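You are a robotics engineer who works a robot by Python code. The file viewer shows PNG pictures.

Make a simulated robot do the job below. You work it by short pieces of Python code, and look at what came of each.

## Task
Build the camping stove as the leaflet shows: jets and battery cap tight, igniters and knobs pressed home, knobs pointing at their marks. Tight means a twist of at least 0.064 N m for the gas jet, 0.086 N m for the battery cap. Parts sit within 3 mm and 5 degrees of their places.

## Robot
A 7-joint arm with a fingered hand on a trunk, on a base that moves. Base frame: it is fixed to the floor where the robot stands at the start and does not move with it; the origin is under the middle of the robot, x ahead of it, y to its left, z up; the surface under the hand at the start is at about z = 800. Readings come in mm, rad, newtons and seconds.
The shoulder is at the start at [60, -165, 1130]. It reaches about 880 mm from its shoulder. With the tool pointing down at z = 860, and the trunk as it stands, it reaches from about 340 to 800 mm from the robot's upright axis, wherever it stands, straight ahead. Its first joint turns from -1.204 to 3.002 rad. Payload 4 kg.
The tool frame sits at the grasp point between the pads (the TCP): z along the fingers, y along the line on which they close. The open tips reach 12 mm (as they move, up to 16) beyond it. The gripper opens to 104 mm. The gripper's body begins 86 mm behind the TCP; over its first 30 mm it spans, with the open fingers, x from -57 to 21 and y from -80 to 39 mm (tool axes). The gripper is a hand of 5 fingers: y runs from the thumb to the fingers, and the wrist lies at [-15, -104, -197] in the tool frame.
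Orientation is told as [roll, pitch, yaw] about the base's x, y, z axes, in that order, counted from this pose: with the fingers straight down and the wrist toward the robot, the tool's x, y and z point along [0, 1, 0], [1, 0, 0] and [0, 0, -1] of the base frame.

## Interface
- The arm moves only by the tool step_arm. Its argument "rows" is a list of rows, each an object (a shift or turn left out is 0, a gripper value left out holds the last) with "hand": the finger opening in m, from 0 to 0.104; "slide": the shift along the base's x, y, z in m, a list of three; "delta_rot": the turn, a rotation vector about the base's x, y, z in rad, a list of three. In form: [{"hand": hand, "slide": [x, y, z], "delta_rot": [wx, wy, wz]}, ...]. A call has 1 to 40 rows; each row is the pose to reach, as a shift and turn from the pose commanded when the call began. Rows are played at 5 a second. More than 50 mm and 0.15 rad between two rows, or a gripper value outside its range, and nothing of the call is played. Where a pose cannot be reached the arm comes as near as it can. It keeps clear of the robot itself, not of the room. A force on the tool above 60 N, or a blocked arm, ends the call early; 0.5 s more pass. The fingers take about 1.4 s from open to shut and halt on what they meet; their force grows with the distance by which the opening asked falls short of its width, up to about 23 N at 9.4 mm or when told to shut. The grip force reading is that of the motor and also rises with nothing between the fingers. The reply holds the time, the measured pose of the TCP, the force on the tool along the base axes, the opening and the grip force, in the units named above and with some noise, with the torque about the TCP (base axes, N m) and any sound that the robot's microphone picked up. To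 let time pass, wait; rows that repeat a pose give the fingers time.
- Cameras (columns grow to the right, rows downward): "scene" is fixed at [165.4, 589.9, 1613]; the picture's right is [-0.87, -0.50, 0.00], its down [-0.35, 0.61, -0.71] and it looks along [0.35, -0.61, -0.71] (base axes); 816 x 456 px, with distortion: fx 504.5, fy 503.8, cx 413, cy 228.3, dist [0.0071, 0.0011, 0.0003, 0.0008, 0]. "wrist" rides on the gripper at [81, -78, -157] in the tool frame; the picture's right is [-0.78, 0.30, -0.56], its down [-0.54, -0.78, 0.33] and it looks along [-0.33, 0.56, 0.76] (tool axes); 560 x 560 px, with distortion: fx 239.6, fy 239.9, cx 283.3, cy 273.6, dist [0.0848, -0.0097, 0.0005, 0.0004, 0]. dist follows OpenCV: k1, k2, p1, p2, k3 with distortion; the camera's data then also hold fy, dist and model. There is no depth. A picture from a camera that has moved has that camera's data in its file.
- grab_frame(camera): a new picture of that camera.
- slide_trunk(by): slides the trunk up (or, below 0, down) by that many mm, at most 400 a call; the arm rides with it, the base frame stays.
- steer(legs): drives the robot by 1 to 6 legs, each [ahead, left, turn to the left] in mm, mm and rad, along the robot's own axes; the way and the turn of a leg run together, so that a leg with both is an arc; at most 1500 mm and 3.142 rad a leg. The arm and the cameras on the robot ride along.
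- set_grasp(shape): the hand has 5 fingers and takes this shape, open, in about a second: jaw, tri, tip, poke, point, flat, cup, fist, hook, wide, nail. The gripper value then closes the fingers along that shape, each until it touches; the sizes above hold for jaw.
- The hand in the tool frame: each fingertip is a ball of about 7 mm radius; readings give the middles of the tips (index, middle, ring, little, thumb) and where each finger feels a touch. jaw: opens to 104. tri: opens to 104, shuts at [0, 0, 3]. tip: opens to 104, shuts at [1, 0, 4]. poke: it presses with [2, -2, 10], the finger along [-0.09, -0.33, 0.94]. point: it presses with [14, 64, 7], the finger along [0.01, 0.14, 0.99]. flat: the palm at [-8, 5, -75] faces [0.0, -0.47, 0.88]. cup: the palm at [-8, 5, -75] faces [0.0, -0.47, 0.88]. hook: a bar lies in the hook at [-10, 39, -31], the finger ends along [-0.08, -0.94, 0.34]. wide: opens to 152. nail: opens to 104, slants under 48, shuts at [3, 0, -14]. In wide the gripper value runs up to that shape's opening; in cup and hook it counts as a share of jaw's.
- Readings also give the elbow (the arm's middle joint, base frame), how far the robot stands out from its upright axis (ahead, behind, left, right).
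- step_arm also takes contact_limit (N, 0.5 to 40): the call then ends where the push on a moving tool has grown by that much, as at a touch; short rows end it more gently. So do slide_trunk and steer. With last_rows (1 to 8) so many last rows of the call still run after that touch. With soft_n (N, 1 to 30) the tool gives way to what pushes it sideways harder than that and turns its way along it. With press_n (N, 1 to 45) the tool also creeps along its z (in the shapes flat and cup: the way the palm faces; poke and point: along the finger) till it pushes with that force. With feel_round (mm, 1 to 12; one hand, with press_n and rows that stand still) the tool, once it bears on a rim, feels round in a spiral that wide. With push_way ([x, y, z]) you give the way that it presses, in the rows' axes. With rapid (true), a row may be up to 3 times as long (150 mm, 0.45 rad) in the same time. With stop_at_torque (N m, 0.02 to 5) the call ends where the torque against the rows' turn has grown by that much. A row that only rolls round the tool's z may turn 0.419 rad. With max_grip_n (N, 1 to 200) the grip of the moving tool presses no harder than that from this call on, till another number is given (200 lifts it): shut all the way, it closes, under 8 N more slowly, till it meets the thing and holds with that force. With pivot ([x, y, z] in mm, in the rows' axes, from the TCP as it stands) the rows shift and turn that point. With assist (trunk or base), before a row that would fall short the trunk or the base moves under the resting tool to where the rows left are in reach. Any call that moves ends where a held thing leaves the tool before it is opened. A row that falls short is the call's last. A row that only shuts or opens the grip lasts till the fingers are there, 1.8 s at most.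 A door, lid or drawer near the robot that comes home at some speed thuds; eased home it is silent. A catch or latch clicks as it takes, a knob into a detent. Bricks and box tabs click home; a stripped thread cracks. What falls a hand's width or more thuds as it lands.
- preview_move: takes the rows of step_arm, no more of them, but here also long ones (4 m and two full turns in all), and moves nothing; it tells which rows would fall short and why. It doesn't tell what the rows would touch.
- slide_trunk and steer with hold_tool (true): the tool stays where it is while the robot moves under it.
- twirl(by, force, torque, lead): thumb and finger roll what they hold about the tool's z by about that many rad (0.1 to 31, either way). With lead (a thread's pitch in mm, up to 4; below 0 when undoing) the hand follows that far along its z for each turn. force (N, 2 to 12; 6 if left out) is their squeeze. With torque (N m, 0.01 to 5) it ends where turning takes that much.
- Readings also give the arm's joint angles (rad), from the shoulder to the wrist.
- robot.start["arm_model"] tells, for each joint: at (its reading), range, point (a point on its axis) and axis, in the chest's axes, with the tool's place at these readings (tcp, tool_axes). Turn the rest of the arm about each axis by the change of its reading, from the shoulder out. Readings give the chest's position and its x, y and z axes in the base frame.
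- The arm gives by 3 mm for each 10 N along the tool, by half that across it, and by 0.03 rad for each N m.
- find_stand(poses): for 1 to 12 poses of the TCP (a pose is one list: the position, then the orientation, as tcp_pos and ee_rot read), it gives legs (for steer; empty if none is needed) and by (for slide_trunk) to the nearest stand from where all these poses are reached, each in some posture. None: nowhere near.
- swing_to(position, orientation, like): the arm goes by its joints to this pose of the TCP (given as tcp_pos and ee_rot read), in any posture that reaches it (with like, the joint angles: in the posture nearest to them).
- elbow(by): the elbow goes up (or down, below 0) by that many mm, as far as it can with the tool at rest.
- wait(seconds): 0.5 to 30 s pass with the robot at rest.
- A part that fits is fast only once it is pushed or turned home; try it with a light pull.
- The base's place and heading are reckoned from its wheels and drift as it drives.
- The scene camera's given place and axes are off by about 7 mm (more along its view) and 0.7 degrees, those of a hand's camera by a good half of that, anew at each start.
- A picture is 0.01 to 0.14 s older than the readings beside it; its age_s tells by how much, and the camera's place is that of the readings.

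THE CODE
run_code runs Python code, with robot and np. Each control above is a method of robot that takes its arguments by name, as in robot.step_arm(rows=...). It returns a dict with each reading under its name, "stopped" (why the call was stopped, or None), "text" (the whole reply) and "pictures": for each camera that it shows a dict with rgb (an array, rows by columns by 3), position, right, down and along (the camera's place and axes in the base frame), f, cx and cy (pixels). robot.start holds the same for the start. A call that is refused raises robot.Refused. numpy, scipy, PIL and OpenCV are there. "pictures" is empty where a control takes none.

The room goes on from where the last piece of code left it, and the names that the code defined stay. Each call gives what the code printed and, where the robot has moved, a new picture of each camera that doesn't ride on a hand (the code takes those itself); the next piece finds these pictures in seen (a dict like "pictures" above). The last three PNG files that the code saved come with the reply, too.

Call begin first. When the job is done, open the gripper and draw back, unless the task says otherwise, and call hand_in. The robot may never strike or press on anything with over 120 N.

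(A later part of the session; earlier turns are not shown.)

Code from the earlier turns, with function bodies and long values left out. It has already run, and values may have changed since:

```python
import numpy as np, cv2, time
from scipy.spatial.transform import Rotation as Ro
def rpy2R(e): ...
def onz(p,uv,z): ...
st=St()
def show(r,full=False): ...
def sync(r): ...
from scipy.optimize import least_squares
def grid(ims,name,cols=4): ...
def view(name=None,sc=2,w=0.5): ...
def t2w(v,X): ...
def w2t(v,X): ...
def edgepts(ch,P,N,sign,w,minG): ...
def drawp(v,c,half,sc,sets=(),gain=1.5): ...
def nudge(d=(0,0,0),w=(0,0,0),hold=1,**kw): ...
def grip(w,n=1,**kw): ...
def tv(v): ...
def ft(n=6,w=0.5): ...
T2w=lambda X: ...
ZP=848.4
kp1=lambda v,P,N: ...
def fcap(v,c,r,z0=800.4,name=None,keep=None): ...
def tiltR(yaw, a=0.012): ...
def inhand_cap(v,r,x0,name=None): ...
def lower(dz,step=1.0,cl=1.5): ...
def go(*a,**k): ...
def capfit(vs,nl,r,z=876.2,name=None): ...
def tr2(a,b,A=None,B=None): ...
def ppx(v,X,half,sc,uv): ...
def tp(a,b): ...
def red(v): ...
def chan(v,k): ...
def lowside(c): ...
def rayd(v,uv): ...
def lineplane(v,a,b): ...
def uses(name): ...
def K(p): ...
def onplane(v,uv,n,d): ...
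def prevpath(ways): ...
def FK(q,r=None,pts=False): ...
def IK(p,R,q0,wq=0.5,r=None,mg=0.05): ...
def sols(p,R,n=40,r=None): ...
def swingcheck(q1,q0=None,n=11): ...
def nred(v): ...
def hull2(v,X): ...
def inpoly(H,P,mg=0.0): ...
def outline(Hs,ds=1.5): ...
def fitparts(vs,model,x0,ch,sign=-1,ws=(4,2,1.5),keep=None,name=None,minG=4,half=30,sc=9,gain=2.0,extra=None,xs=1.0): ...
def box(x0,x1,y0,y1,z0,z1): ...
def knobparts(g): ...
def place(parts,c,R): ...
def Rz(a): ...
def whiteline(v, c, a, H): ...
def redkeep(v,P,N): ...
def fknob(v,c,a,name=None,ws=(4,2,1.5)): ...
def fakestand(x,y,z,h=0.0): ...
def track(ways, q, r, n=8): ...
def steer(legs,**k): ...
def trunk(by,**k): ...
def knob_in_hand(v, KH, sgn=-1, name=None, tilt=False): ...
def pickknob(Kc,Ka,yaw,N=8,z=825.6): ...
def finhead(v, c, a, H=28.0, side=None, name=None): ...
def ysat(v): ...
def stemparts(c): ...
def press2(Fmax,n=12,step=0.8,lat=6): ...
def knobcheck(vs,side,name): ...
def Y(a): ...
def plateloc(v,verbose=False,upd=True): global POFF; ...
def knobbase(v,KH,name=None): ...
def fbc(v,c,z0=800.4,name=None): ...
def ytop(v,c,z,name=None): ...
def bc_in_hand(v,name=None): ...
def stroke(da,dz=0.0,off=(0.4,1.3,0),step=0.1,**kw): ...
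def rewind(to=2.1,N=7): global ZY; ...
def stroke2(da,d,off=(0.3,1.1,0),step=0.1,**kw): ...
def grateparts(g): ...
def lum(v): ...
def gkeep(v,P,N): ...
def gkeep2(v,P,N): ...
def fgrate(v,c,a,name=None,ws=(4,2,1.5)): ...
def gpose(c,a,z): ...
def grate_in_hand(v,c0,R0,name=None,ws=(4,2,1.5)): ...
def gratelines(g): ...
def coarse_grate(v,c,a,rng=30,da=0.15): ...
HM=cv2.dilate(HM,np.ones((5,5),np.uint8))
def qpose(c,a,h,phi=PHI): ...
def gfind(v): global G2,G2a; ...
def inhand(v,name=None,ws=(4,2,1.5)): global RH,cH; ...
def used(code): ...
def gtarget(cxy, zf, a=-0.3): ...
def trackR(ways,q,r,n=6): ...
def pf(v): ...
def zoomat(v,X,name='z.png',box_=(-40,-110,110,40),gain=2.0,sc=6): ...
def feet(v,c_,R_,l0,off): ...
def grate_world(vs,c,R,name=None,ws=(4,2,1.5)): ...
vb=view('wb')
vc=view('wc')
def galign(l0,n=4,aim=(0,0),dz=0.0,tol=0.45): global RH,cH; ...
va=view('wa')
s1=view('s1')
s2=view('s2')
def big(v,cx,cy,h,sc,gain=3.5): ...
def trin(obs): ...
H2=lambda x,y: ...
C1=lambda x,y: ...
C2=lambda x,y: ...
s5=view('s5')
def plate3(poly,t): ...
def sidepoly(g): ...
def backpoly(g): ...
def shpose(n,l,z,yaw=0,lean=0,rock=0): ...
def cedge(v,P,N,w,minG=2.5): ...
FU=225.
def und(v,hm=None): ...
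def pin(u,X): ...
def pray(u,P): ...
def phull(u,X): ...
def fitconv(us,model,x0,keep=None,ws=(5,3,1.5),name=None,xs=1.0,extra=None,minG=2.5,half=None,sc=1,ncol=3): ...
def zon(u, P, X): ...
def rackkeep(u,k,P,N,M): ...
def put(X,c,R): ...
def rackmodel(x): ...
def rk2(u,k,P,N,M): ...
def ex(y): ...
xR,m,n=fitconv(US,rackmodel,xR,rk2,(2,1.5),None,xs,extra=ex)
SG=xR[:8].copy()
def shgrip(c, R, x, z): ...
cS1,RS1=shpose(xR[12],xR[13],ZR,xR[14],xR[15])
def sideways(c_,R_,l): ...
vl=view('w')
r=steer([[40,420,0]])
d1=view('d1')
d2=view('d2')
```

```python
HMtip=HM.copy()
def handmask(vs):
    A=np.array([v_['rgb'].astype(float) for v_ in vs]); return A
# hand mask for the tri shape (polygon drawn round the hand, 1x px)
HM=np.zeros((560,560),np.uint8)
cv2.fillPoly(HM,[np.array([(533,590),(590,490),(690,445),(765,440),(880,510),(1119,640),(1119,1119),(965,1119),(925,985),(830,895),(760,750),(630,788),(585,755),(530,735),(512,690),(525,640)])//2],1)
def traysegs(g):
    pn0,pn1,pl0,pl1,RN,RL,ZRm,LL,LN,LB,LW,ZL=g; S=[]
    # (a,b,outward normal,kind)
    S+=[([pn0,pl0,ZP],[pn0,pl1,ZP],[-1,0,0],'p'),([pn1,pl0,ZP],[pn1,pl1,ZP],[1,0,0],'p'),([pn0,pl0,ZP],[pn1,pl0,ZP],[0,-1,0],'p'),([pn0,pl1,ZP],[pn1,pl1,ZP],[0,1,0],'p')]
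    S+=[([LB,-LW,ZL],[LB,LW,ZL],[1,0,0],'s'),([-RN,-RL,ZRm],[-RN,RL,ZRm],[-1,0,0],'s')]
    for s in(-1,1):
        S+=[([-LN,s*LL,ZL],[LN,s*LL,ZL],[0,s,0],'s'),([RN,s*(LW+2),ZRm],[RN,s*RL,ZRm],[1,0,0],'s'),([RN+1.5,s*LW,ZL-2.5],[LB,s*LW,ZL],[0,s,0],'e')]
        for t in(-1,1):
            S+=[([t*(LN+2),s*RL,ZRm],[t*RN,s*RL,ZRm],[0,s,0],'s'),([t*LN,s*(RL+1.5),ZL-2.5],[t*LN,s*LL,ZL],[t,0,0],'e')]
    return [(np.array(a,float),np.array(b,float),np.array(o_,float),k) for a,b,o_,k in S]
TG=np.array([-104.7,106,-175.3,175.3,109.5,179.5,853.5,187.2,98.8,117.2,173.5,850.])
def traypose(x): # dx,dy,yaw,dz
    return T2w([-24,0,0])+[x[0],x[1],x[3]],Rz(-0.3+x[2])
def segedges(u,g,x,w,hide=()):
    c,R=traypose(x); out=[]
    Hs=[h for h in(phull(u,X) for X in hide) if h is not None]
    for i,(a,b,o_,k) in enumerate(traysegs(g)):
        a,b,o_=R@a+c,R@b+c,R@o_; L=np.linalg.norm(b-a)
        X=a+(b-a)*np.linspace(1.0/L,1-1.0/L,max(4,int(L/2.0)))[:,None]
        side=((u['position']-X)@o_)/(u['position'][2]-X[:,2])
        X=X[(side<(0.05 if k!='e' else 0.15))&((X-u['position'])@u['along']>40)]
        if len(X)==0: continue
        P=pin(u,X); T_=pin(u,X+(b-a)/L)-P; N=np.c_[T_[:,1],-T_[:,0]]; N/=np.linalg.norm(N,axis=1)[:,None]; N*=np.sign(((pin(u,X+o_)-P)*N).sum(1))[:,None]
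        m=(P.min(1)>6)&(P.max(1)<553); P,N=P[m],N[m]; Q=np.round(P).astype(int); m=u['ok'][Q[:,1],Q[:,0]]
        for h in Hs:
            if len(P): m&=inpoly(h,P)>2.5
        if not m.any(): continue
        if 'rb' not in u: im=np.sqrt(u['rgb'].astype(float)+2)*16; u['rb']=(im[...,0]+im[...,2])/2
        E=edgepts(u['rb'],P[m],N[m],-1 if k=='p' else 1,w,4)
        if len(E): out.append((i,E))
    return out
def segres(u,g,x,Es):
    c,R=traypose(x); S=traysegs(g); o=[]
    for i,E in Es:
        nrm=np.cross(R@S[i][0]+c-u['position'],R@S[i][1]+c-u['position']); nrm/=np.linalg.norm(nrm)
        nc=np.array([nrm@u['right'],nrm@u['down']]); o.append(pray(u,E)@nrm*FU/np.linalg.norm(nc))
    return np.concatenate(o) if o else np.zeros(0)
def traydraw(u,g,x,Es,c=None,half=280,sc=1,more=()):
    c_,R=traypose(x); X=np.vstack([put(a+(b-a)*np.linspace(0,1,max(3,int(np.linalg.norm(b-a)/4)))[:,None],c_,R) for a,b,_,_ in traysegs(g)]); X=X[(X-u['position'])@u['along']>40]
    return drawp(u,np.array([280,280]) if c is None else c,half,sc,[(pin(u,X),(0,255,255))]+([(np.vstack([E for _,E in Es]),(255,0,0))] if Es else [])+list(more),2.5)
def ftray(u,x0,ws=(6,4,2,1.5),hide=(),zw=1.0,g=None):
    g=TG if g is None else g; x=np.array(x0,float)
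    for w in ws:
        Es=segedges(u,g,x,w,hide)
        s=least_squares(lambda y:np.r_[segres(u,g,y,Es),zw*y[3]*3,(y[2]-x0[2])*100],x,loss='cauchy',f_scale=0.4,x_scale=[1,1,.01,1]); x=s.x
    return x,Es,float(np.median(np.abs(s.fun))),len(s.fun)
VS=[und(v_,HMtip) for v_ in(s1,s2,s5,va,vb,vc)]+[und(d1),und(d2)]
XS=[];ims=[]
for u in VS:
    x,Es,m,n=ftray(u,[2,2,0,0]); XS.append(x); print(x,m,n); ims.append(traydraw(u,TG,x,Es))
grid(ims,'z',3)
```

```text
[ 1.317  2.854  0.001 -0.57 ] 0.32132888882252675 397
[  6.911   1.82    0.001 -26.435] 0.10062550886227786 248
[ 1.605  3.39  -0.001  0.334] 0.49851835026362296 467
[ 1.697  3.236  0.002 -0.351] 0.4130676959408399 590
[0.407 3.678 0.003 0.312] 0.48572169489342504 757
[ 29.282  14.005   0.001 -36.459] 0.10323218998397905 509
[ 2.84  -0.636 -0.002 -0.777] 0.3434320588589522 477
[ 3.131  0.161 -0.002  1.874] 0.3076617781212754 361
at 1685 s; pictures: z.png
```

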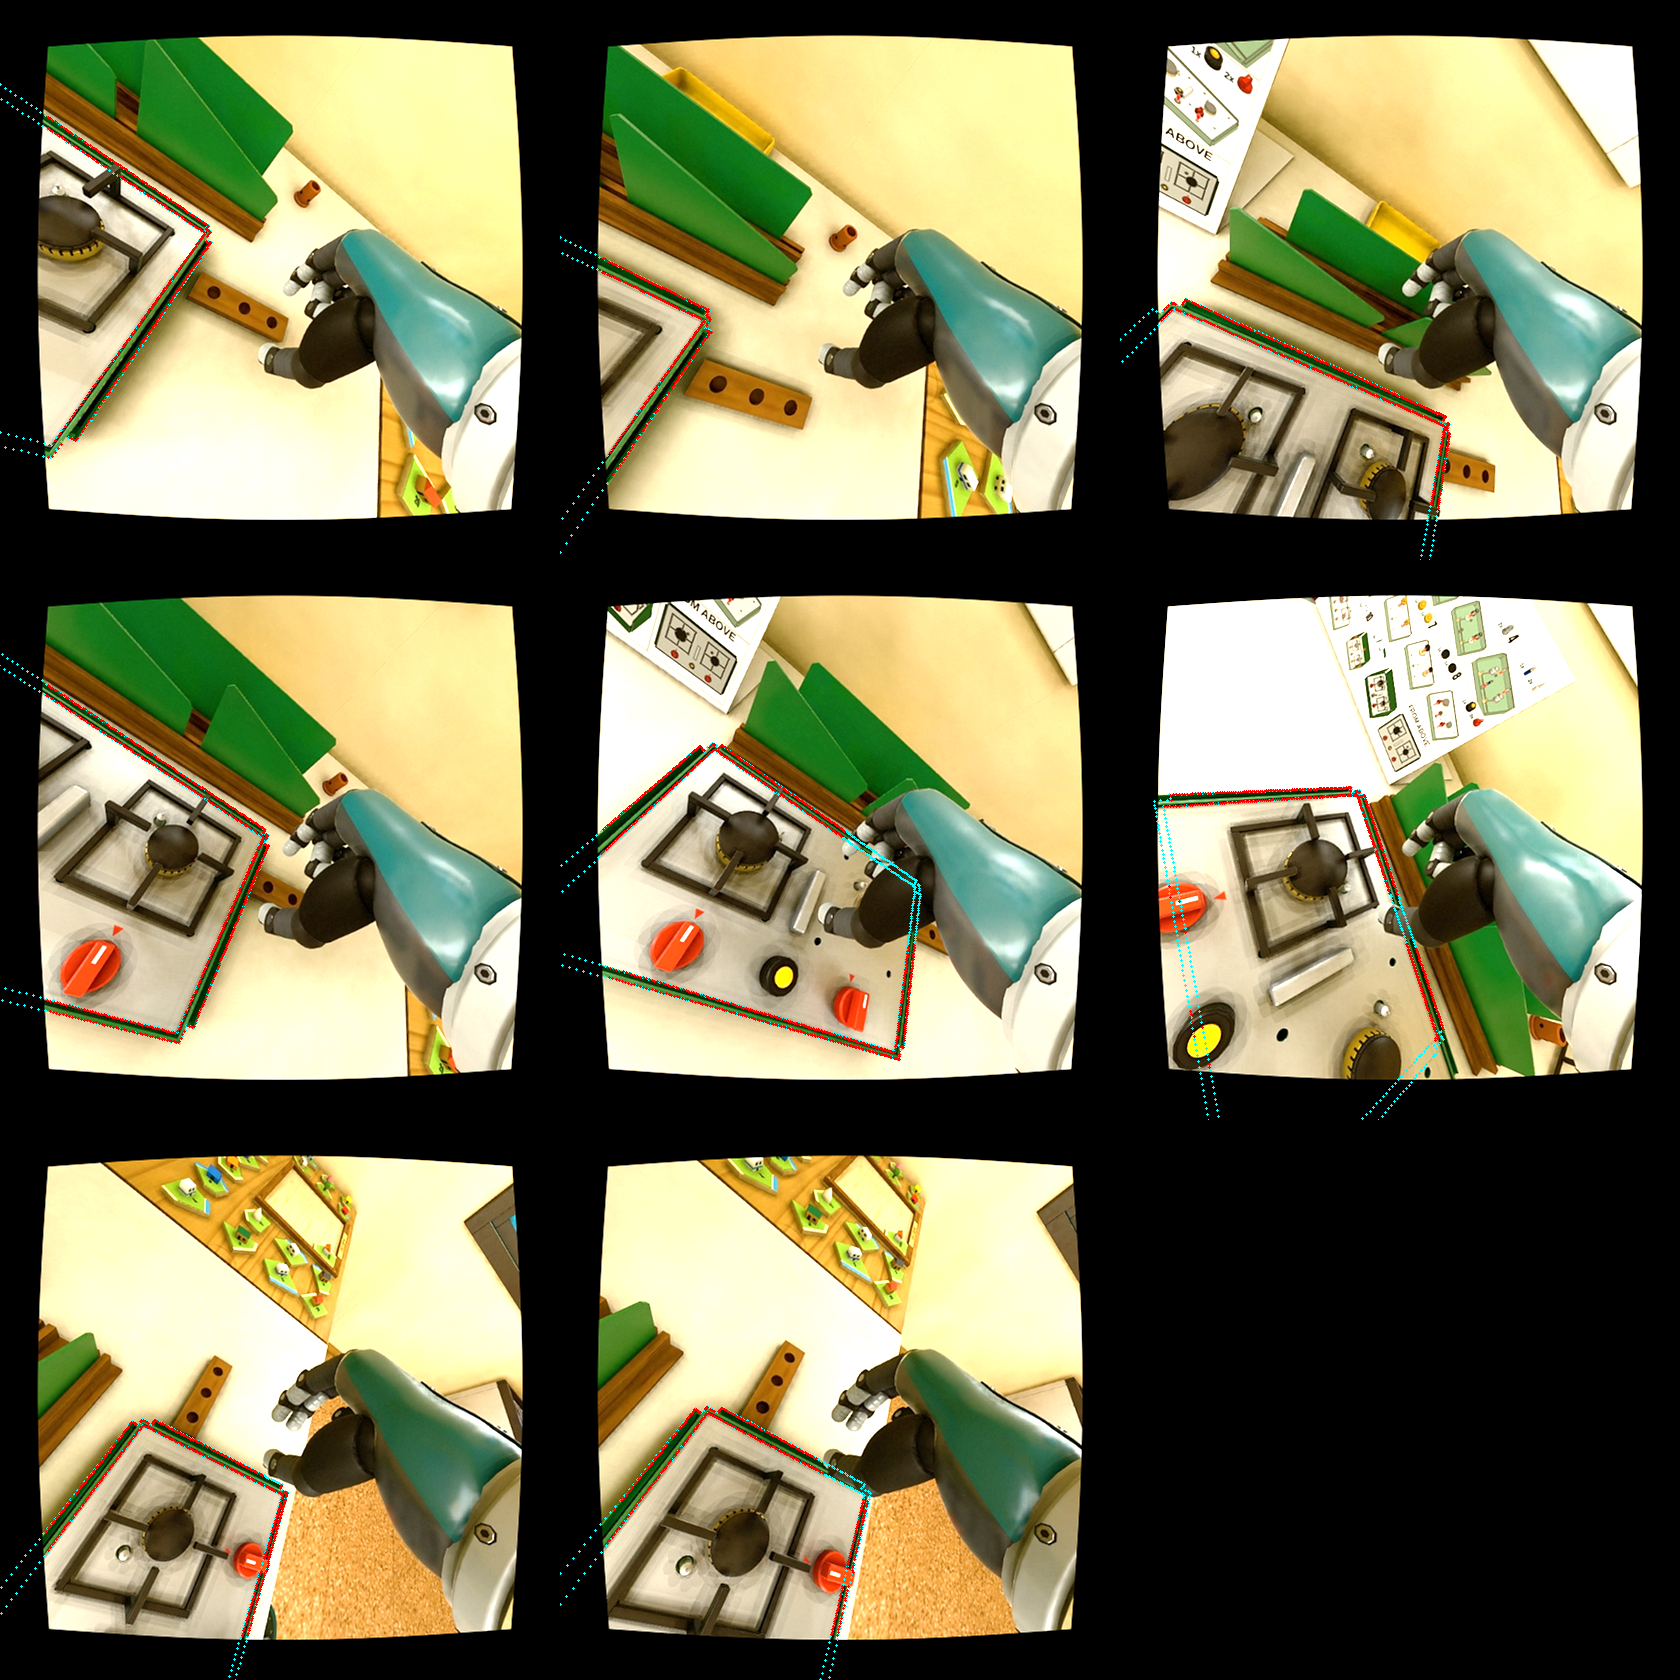

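```python
def rob(r,c=0.4): return np.sign(r)*c*np.sqrt(np.log1p((r/c)**2))
def ftray(u,x0,ws=(6,4,2,1.5),hide=(),zw=1.0,g=None,yw=100):
    g=TG if g is None else g; x=np.array(x0,float)
    for w in ws:
        Es=segedges(u,g,x,w,hide)
        s=least_squares(lambda y:np.r_[rob(segres(u,g,y,Es)),zw*y[3]*1.0,(y[2]-x0[2])*yw],x,x_scale=[1,1,.01,1]); x=s.x
    r_=segres(u,g,x,Es)
    return x,Es,float(np.median(np.abs(r_))),len(r_)
XS=[ftray(u,[2,2,0,0],zw=5)[0] for u in VS]
for it in range(3):
    EE=[segedges(u,TG,x,2.0) for u,x in zip(VS,XS)]
    def fj_(y):
        g=y[:12]; X_=y[12:].reshape(-1,4)
        return np.concatenate([rob(segres(u,g,x,E)) for u,x,E in zip(VS,X_,EE)]+[X_[:,3]*1.5,(g-TG)*0.2])
    s=least_squares(fj_,np.r_[TG,np.ravel(XS)],x_scale=np.r_[np.ones(12),np.tile([1,1,.01,1],len(VS))]); TG=s.x[:12]; XS=s.x[12:].reshape(-1,4)
print(TG); print(XS)
for u,x,E in zip(VS,XS,EE): print([(i,len(e),round(float(np.median(segres(u,TG,x,[(i,e)]))),2)) for i,e in E])
grid([traydraw(VS[k],TG,XS[k],EE[k],pin(VS[k],T2w([80,-180,850]))[0],40,8) for k in(0,1,6,7)],'z',2)
```

```text
[-105.736  106.786 -176.36   176.695  110.441  180.741  849.612  187.328   98.975  116.907  174.18   849.274]
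[[ 1.773  3.701  0.001  0.001]
 [ 1.676  3.637  0.001 -0.002]
 [ 1.075  3.375 -0.001  0.394]
 [ 2.229  3.796  0.001 -0.026]
 [ 0.815  2.974  0.002  0.155]
 [ 1.804  2.957  0.001 -0.105]
 [ 2.57   0.282 -0.001 -0.604]
 [ 2.506  0.711  0.     0.257]]
[(0, 1, 0.02), (1, 80, -0.01), (2, 106, 0.02), (4, 87, 0.01), (5, 1, 0.03), (6, 98, -0.11), (7, 4, -0.32), (8, 4, 0.29), (9, 4, -0.07), (10, 4, 0.08), (11, 4, 0.08), (12, 4, 0.62)]
[(1, 46, -0.1), (2, 56, 0.02), (4, 49, 0.1), (6, 58, -0.05), (7, 4, -0.07), (8, 4, 0.55), (11, 4, -0.21), (12, 4, -0.03)]
[(1, 176, -0.0), (2, 44, 0.11), (3, 6, -0.37), (4, 174, -0.0), (6, 40, 0.01), (7, 4, -0.0), (8, 4, -0.83), (11, 4, -0.03), (12, 4, -0.16), (14, 4, -0.35), (15, 4, 0.01), (18, 4, 0.16)]
[(0, 48, -0.0), (1, 130, -0.0), (2, 106, -0.09), (4, 135, 0.0), (5, 48, -0.0), (6, 98, 0.1), (7, 4, -0.06), (8, 4, -0.19), (9, 4, -0.07), (10, 4, 0.11), (11, 4, -0.14), (12, 4, 0.54)]
[(0, 149, -0.01), (1, 93, 0.2), (2, 58, -0.1), (3, 73, 0.0), (4, 94, -0.25), (5, 149, 0.0), (6, 57, 0.1), (9, 4, -0.27), (10, 4, -0.09), (13, 62, 0.01), (14, 4, -0.04), (15, 4, -0.01), (18, 4, -0.01), (19, 4, -0.53)]
[(1, 139, -0.0), (3, 92, -0.01), (4, 140, 0.1), (8, 4, -0.21), (13, 87, -0.0), (14, 4, -0.69), (15, 4, 0.33), (18, 4, -0.12), (19, 4, -0.49)]
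[(0, 71, -0.0), (1, 63, -0.1), (2, 106, 0.0), (4, 57, -0.0), (5, 78, 0.09), (6, 81, 0.09), (7, 4, -0.1), (8, 4, 0.02), (9, 4, 0.15), (10, 4, -0.44), (11, 4, 0.11), (12, 4, -0.26)]
[(0, 60, 0.01), (1, 57, -0.1), (2, 72, 0.0), (4, 50, 0.08), (5, 57, -0.01), (6, 61, 0.0), (7, 4, 0.09), (8, 4, -0.0), (11, 4, -0.0), (12, 4, -0.22)]
at 1685 s; pictures: z.png
```

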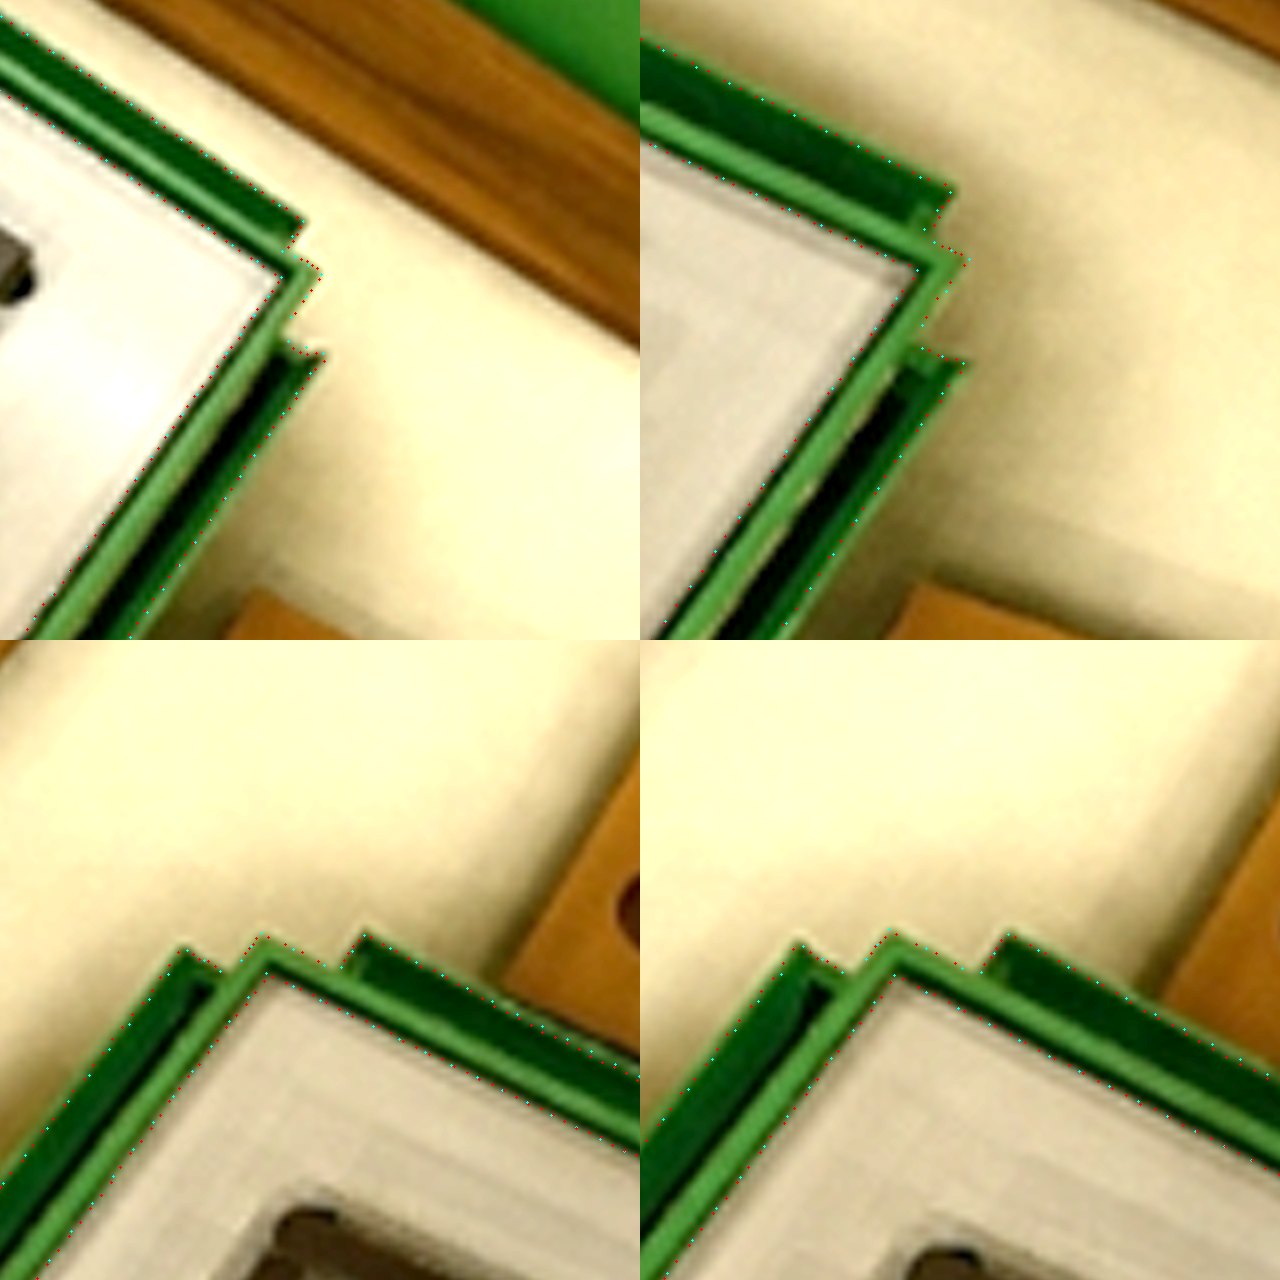

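```python
XT=np.array([2.5,0.5,0,0])
dfr=np.array([0.8,-3.1,0])
p,R=shgrip(cS1+dfr,RS1,9,89)
go(T2w([-14,-182,1000]),step=20); go(T2w([90,-150,1000]),Y(-0.8),step=25); go(p+[0,0,75],R,step=20,hand=20)
v=view('w'); u=und(v)
def frack(us,dfr,which=(0,1,2),name=None):
    def model(y):
        M=rackmodel(xR); c=T2w([190,-20,0]); return [put(X-c,c+[y[0],y[1],y[3]],Rz(y[2])) if k in which else X+[0,0,-5000] for k,X in enumerate(M)]
    return fitconv(us,model,[dfr[0],dfr[1],0,0],rk2,(4,2,1.5),name,[1,1,.01,1],extra=lambda y:np.array([y[3]*0.3]))
y,m,n=frack([u],dfr,name='z'); print(y,m,n)
```

```text
t=1686.4 pos=[375.6, -397.1, 1000.9] rot=[-0.003, -0.002, -1.867] F=[0.8, 0.0, 0.0] T=[0.01, 0.01, 0.02] w=21.3 gf=0.0 stop=None joints allow a turn about the tool's z of: [1.222, -2.967]
t=1688.8 pos=[485.9, -398.9, 1001.3] rot=[0.003, -0.003, -0.797] F=[0.3, -0.1, 0.2] T=[0.0, 0.02, 0.0] w=21.3 gf=0.1 stop=None joints allow a turn about the tool's z of: [2.618, -0.349]
t=1690.9 pos=[574.6, -398.2, 974.0] rot=[0.004, 0.055, -0.252] F=[-0.8, -0.4, 0.3] T=[0.03, 0.04, 0.0] w=19.8 gf=0.0 stop=None joints allow a turn about the tool's z of: [0.0, 0.0]
[ 0.389 -3.173 -0.005  2.162] 0.10201476803012355 279
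at 1691 s; pictures: scene, w.png, z.png
```

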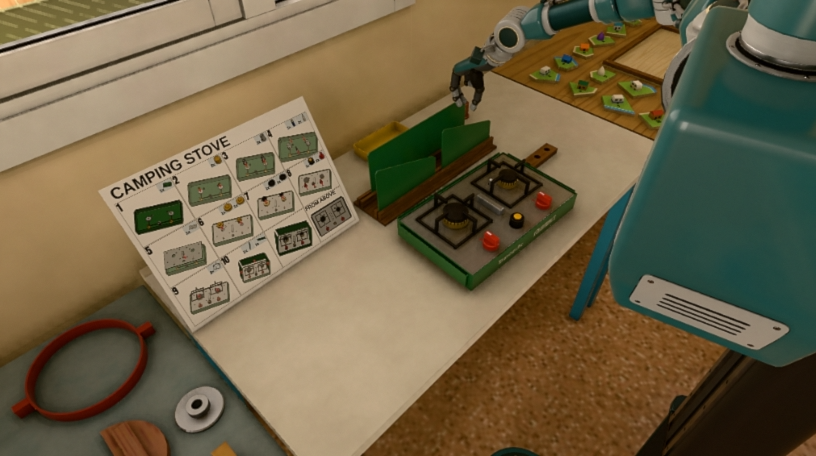

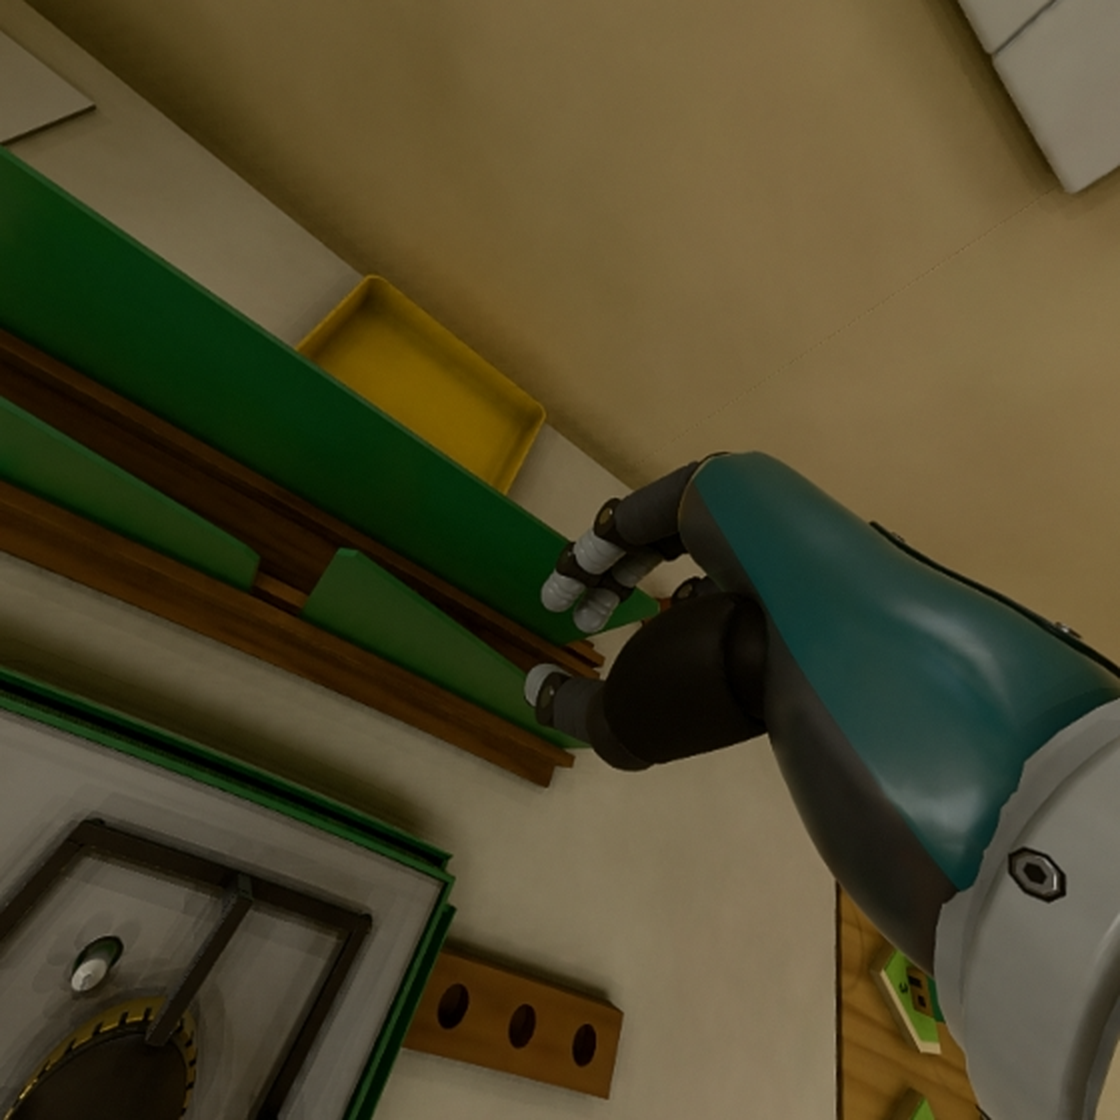

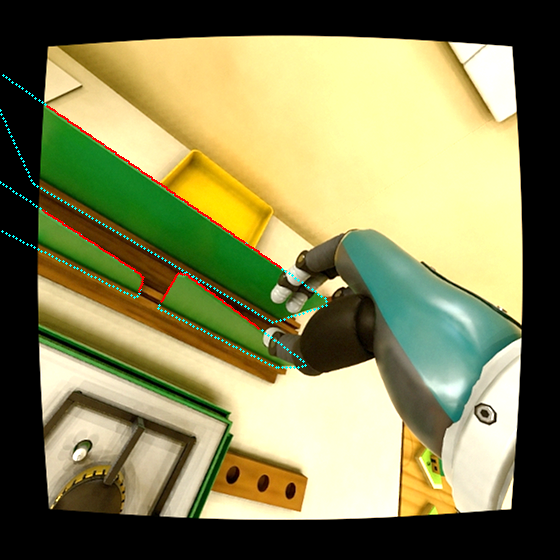

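```python
print(v['r']['joint angles'],v['r']['chest position'])
r=trunk(-70,hold_tool=True); print(r['joint angles'])
dfr=np.array([0.8,-3.1,0.8])
p,R=shgrip(cS1+dfr,RS1@Rz(-0.003),9,89)
up=R@np.array([0,0,-1.])
prevpath([(p+up*40,R),(p,R),(p+up*100,R)]+sideways(cS1,RS1,-182)[3:])
go(p+up*42,R,step=8)
v=view(); y,m,n=frack([und(v)],dfr,name='z'); print(y,m,n)
r=go(p+up*18,R,step=3,contact_limit=2.5)
v=view('w'); y,m,n=frack([und(v)],dfr,name='z'); print(y,m,n,v['r']['joint angles'],v['r']['mean force'])
```

```text
[1.112, 1.326, -1.618, 1.203, 1.517, -0.483, 0.211] [54.5, 157.8, 1378.7]
t=1693.1 pos=[574.2, -398.8, 976.4] rot=[0.004, 0.054, -0.253] F=[-0.1, 0.3, -0.7] T=[-0.01, -0.01, 0.0] w=19.8 gf=0.1 stop=None 
[54.3, 158.7, 1309.4]
[1.234, 1.417, -1.567, 1.319, 1.466, -0.654, 0.234]
every row is in reach
t=1694.9 pos=[576.3, -398.6, 941.0] rot=[0.004, 0.058, -0.253] F=[-0.4, 0.1, -0.3] T=[0.02, -0.03, 0.01] w=19.8 gf=0.0 stop=None joints allow a turn about the tool's z of: [2.094, 0.0]
[ 0.548 -2.875 -0.006  1.84 ] 0.09839477990318812 289
t=1697.7 pos=[575.0, -398.1, 919.9] rot=[0.004, 0.058, -0.253] F=[-0.9, -0.8, -0.8] T=[0.02, -0.01, 0.05] w=19.8 gf=0.0 stop=None joints allow a turn about the tool's z of: [0.0, 0.0]
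[-0.28  -3.371 -0.006  2.83 ] 0.10523057770899413 302 [1.124, 1.342, -1.593, 1.225, 1.497, -0.52, 0.22] [0.01, -0.15, -0.1]
at 1698 s; pictures: scene, w.png, z.png
```

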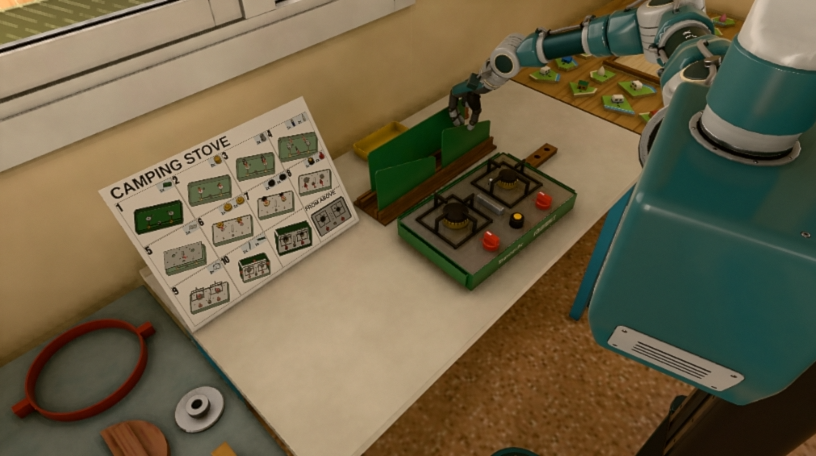

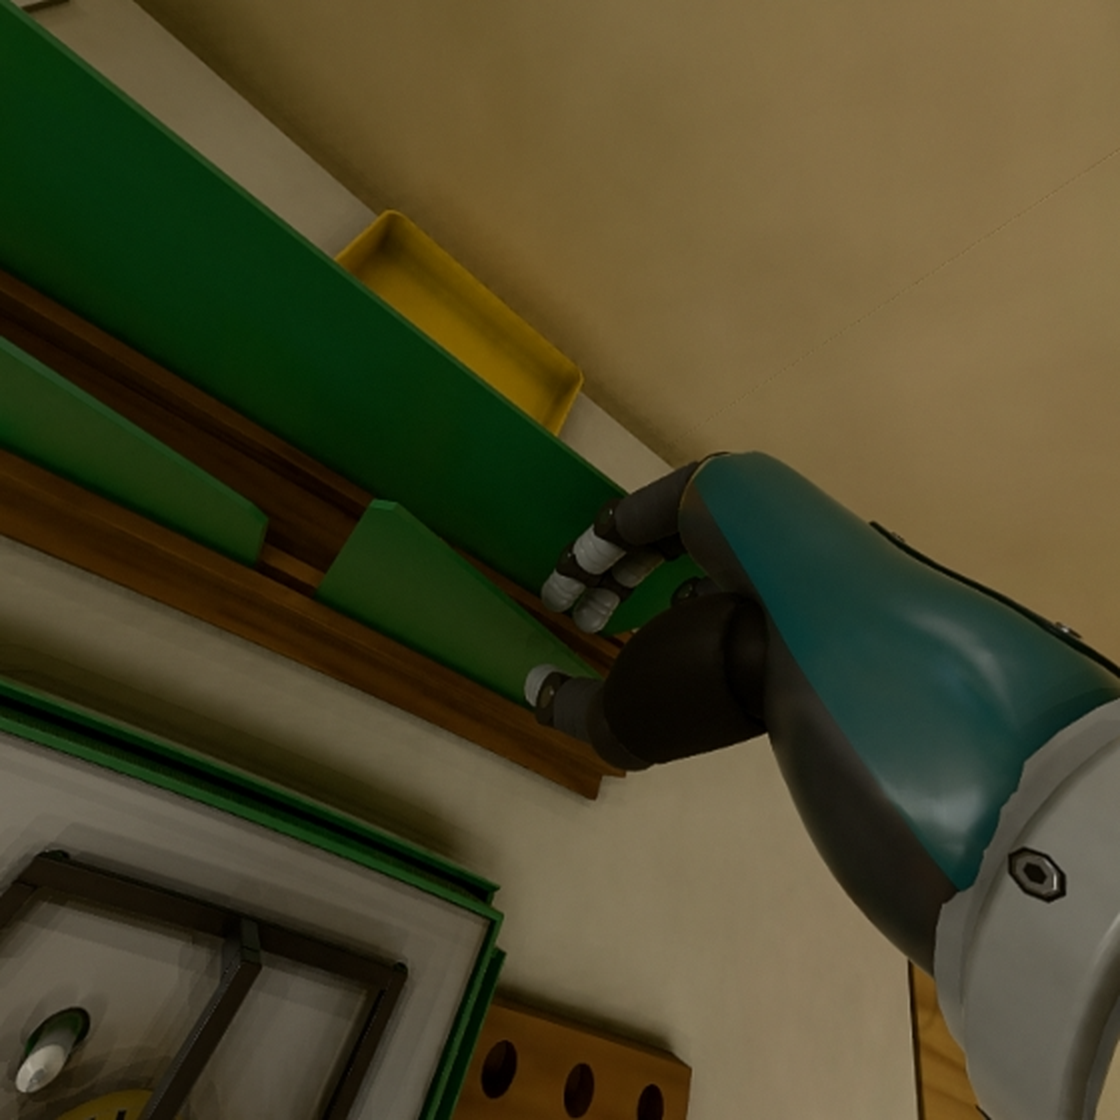

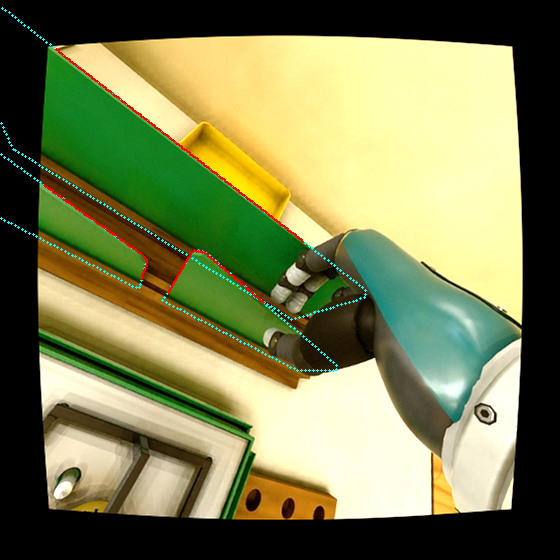

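```python
r=go(p,R,step=2.5,contact_limit=2.5)
v=view(); y,m,n=frack([und(v)],dfr); print(y,m,n,v['r']['mean force'])
def rackpose(y,c,R):
    c0_=T2w([190,-20,0]); return Rz(y[2])@(c-c0_)+c0_+[y[0],y[1],y[3]],Rz(y[2])@R
cw,Rw=rackpose(y,cS1,RS1)
cH=np.array(w2t(v,cw)).reshape(3); RH=v['Rt'].T@Rw; print('grip point in tool',cH+RH@np.array([9,0,89]),Ro.from_matrix(RH@np.diag([1,-1,-1.])).as_rotvec())
ey=(cH+RH@np.array([9,0,89]))[1]
if abs(ey)>0.7: r=nudge(v['Rt'][:,1]*ey); show(r)
r=grip(10,1)
r=grip(0,3,max_grip_n=18); print(r['text'])
v=view('w'); print(v['r']['mean force'],v['r']['torque'],v['r']['touch'])
```

```text
t=1700.2 pos=[573.9, -397.9, 899.6] rot=[0.004, 0.058, -0.253] F=[-0.1, -0.1, 0.0] T=[0.0, 0.0, 0.01] w=19.8 gf=0.1 stop=None joints allow a turn about the tool's z of: [0.0, 0.0]
[-0.717 -3.064 -0.007  1.851] 0.10852349931541028 300 [0.16, -0.28, 0.39]
grip point in tool [-1.556 -1.457  2.521] [-0.002 -0.003  0.007]
t=1701.4 pos=[573.3, -397.0, 899.9] rot=[0.003, 0.055, -0.253] F=[-0.5, -0.7, -0.3] T=[-0.05, -0.02, -0.02] w=19.8 gf=0.1 stop=None joints allow a turn about the tool's z of: [0.0, 0.0]
t=1702.3 pos=[573.3, -397.4, 899.7] rot=[0.003, 0.057, -0.251] F=[-0.5, -0.3, 0.3] T=[0.01, 0.0, 0.02] w=11.2 gf=0.1 stop=None mean force: [-0.03, -0.14, 0.18] | joints allow a turn about the tool's z of: [0.0, 0.0]
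t=1704.2 pos=[573.4, -397.6, 900.6] rot=[0.004, 0.055, -0.251] F=[-0.2, 0.5, 0.1] T=[0.01, -0.05, 0.03] w=0.0 gf=17.8 stop=None mean force: [0.31, -0.04, -0.03] | touch: [[7.9, 1.4, 2.7], [-8.7, 0.9, 3.4], -, -, [-0.3, -2.2, 2.2]] | joints allow a turn about the tool's z of: [0.0, 0.0]
time: 1704.2
tcp_pos: [573.4, -397.6, 900.6]
ee_rot: [0.004, 0.055, -0.251]
ft_force: [-0.2, 0.5, 0.1]
mean force: [0.31, -0.04, -0.03]
torque: [0.01, -0.05, 0.03]
width: 0.0
gripper_force: 17.8
shape: tri
fingertips: [[8.0, 5.6, 2.7], [-8.2, 5.6, 4.3], [-25.0, -5.4, -64.6], [-36.7, -7.3, -69.2], [0.1, -7.4, 2.5]]
touch: [[7.9, 1.4, 2.7], [-8.7, 0.9, 3.4], -, -, [-0.3, -2.2, 2.2]]
joint angles: [1.086, 1.325, -1.599, 1.204, 1.506, -0.476, 0.216]
elbow: [198.9, -325.0, 1263.8]
joints allow a turn about the tool's z of: [0.0, 0.0]
trunk travel left (down, up): [-803.0, 107.0]
robot x, y, heading: [51.4, 167.5, -0.006]
stands out: [569.0, 240.0, 240.0, 629.0]
chest position: [54.7, 158.6, 1309.3]
chest axes: [[1.0, -0.0011, -0.002], [0.0011, 1.0, 0.0046], [0.002, -0.0046, 1.0]]
[0.32, -0.04, -0.35] [0.06, -0.06, 0.02] [[8.3, 1.1, 2.2], [-8.9, 0.6, 4.3], None, None, [-0.5, -2.6, 2.5]]
at 1705 s; pictures: scene, w.png
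```

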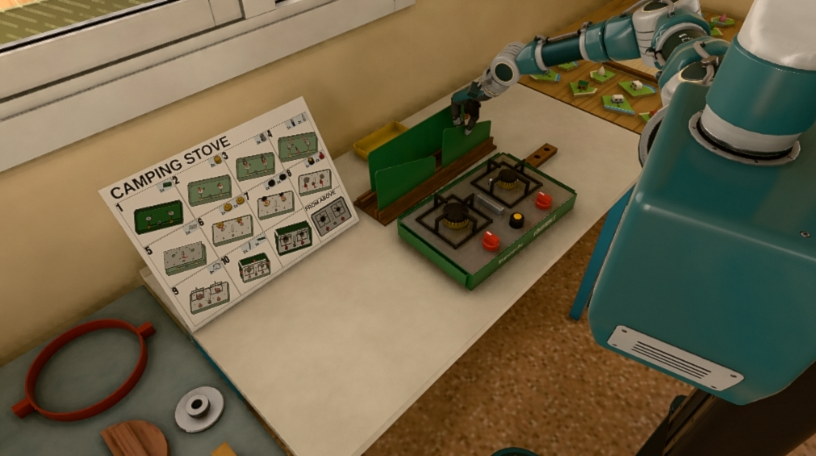

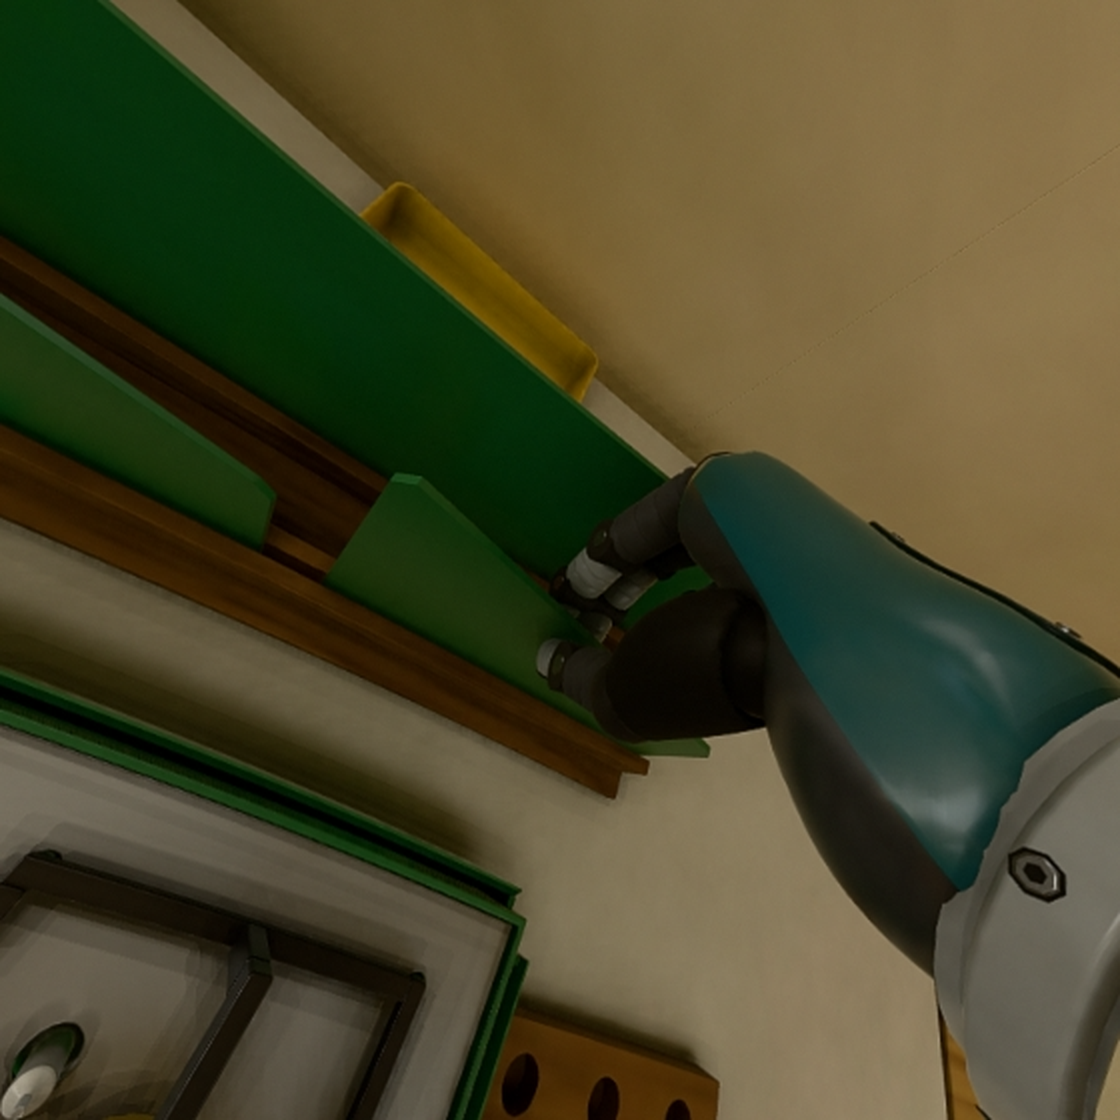

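```python
sync(st.last); pg=st.p.copy()
HM=np.zeros((560,560),np.uint8)
cv2.fillPoly(HM,[np.array([(540,585),(585,520),(690,445),(765,440),(880,510),(1119,640),(1119,1119),(965,1119),(925,985),(830,895),(760,738),(630,750),(590,722),(540,692),(526,660),(540,630)])//2],1)
v0=v
r=go(pg+up*10,step=2,contact_limit=8)
F_,T_,_=ft(3); print(F_,T_)
v=view('w'); print(v['r']['touch'])
def sh_in_hand(v,poly,c,R,name=None,ws=(4,2,1.5),keep=None,hmin=None,pw=1.0,gp=(9,0,89),minG=2.5):
    u=und(tv(v)); gp=np.array(gp,float)
    def pose(x):
        Rn=Ro.from_rotvec(x[3:]).as_matrix()@R; return c+R@gp+x[:3]-Rn@gp,Rn
    def kp_(u_,k,P,N,M):
        m=np.ones(len(P),bool)
        if hmin is not None: m&=t2w(v,zon(u_,P,M[0]))[:,2]>hmin
        if keep is not None: m&=keep(u_,k,P,N,M)
        return m
    def ex_(x):
        c_,R_=pose(x); g_=c_+R_@gp; n_=R_[:,1]
        return np.r_[(((np.array([0,YP,3.2])-g_)@n_))*1.0*pw,x[:3]*0.02]
    x,m,n=fitconv([u],lambda x:[put(poly,*pose(x))],np.zeros(6),kp_,ws,name,[1,1,1,.01,.01,.01],extra=ex_,half=150,sc=3,minG=minG)
    return pose(x)+(x,m,n)
YP=-0.7
cH=cH+[0,YP-(cH+RH@np.array([9,0,89]))[1],0]
c_,R_,x,m,n=sh_in_hand(v0,sidepoly(SG),cH,RH,None,hmin=836); print(x,m,n)
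c_,R_,x,m,n=sh_in_hand(v,sidepoly(SG),cH,RH,'g',hmin=836); print(x,m,n)
```

```text
t=1706.3 pos=[573.5, -397.9, 910.0] rot=[0.004, 0.055, -0.253] F=[-0.1, 0.1, -1.2] T=[0.01, 0.02, 0.01] w=0.0 gf=18.0 stop=None touch: [[8.1, 1.1, 2.4], [-9.4, 1.4, 4.4], -, -, [-0.7, -2.0, 2.5]] | joints allow a turn about the tool's z of: [0.0, 0.0]
[ 0.233  0.133 -0.967] [-0.01  -0.027  0.01 ]
[[9.2, 1.2, 3.9], [-8.7, 0.8, 3.9], None, None, [0.2, -2.2, 2.3]]
[-0.92  -0.007  1.5   -0.02   0.009  0.003] 0.08359835617820366 91
[-0.588 -0.039  1.591 -0.005 -0.006 -0.002] 0.06480990169015932 97
at 1708 s; pictures: scene, w.png, g.png
```

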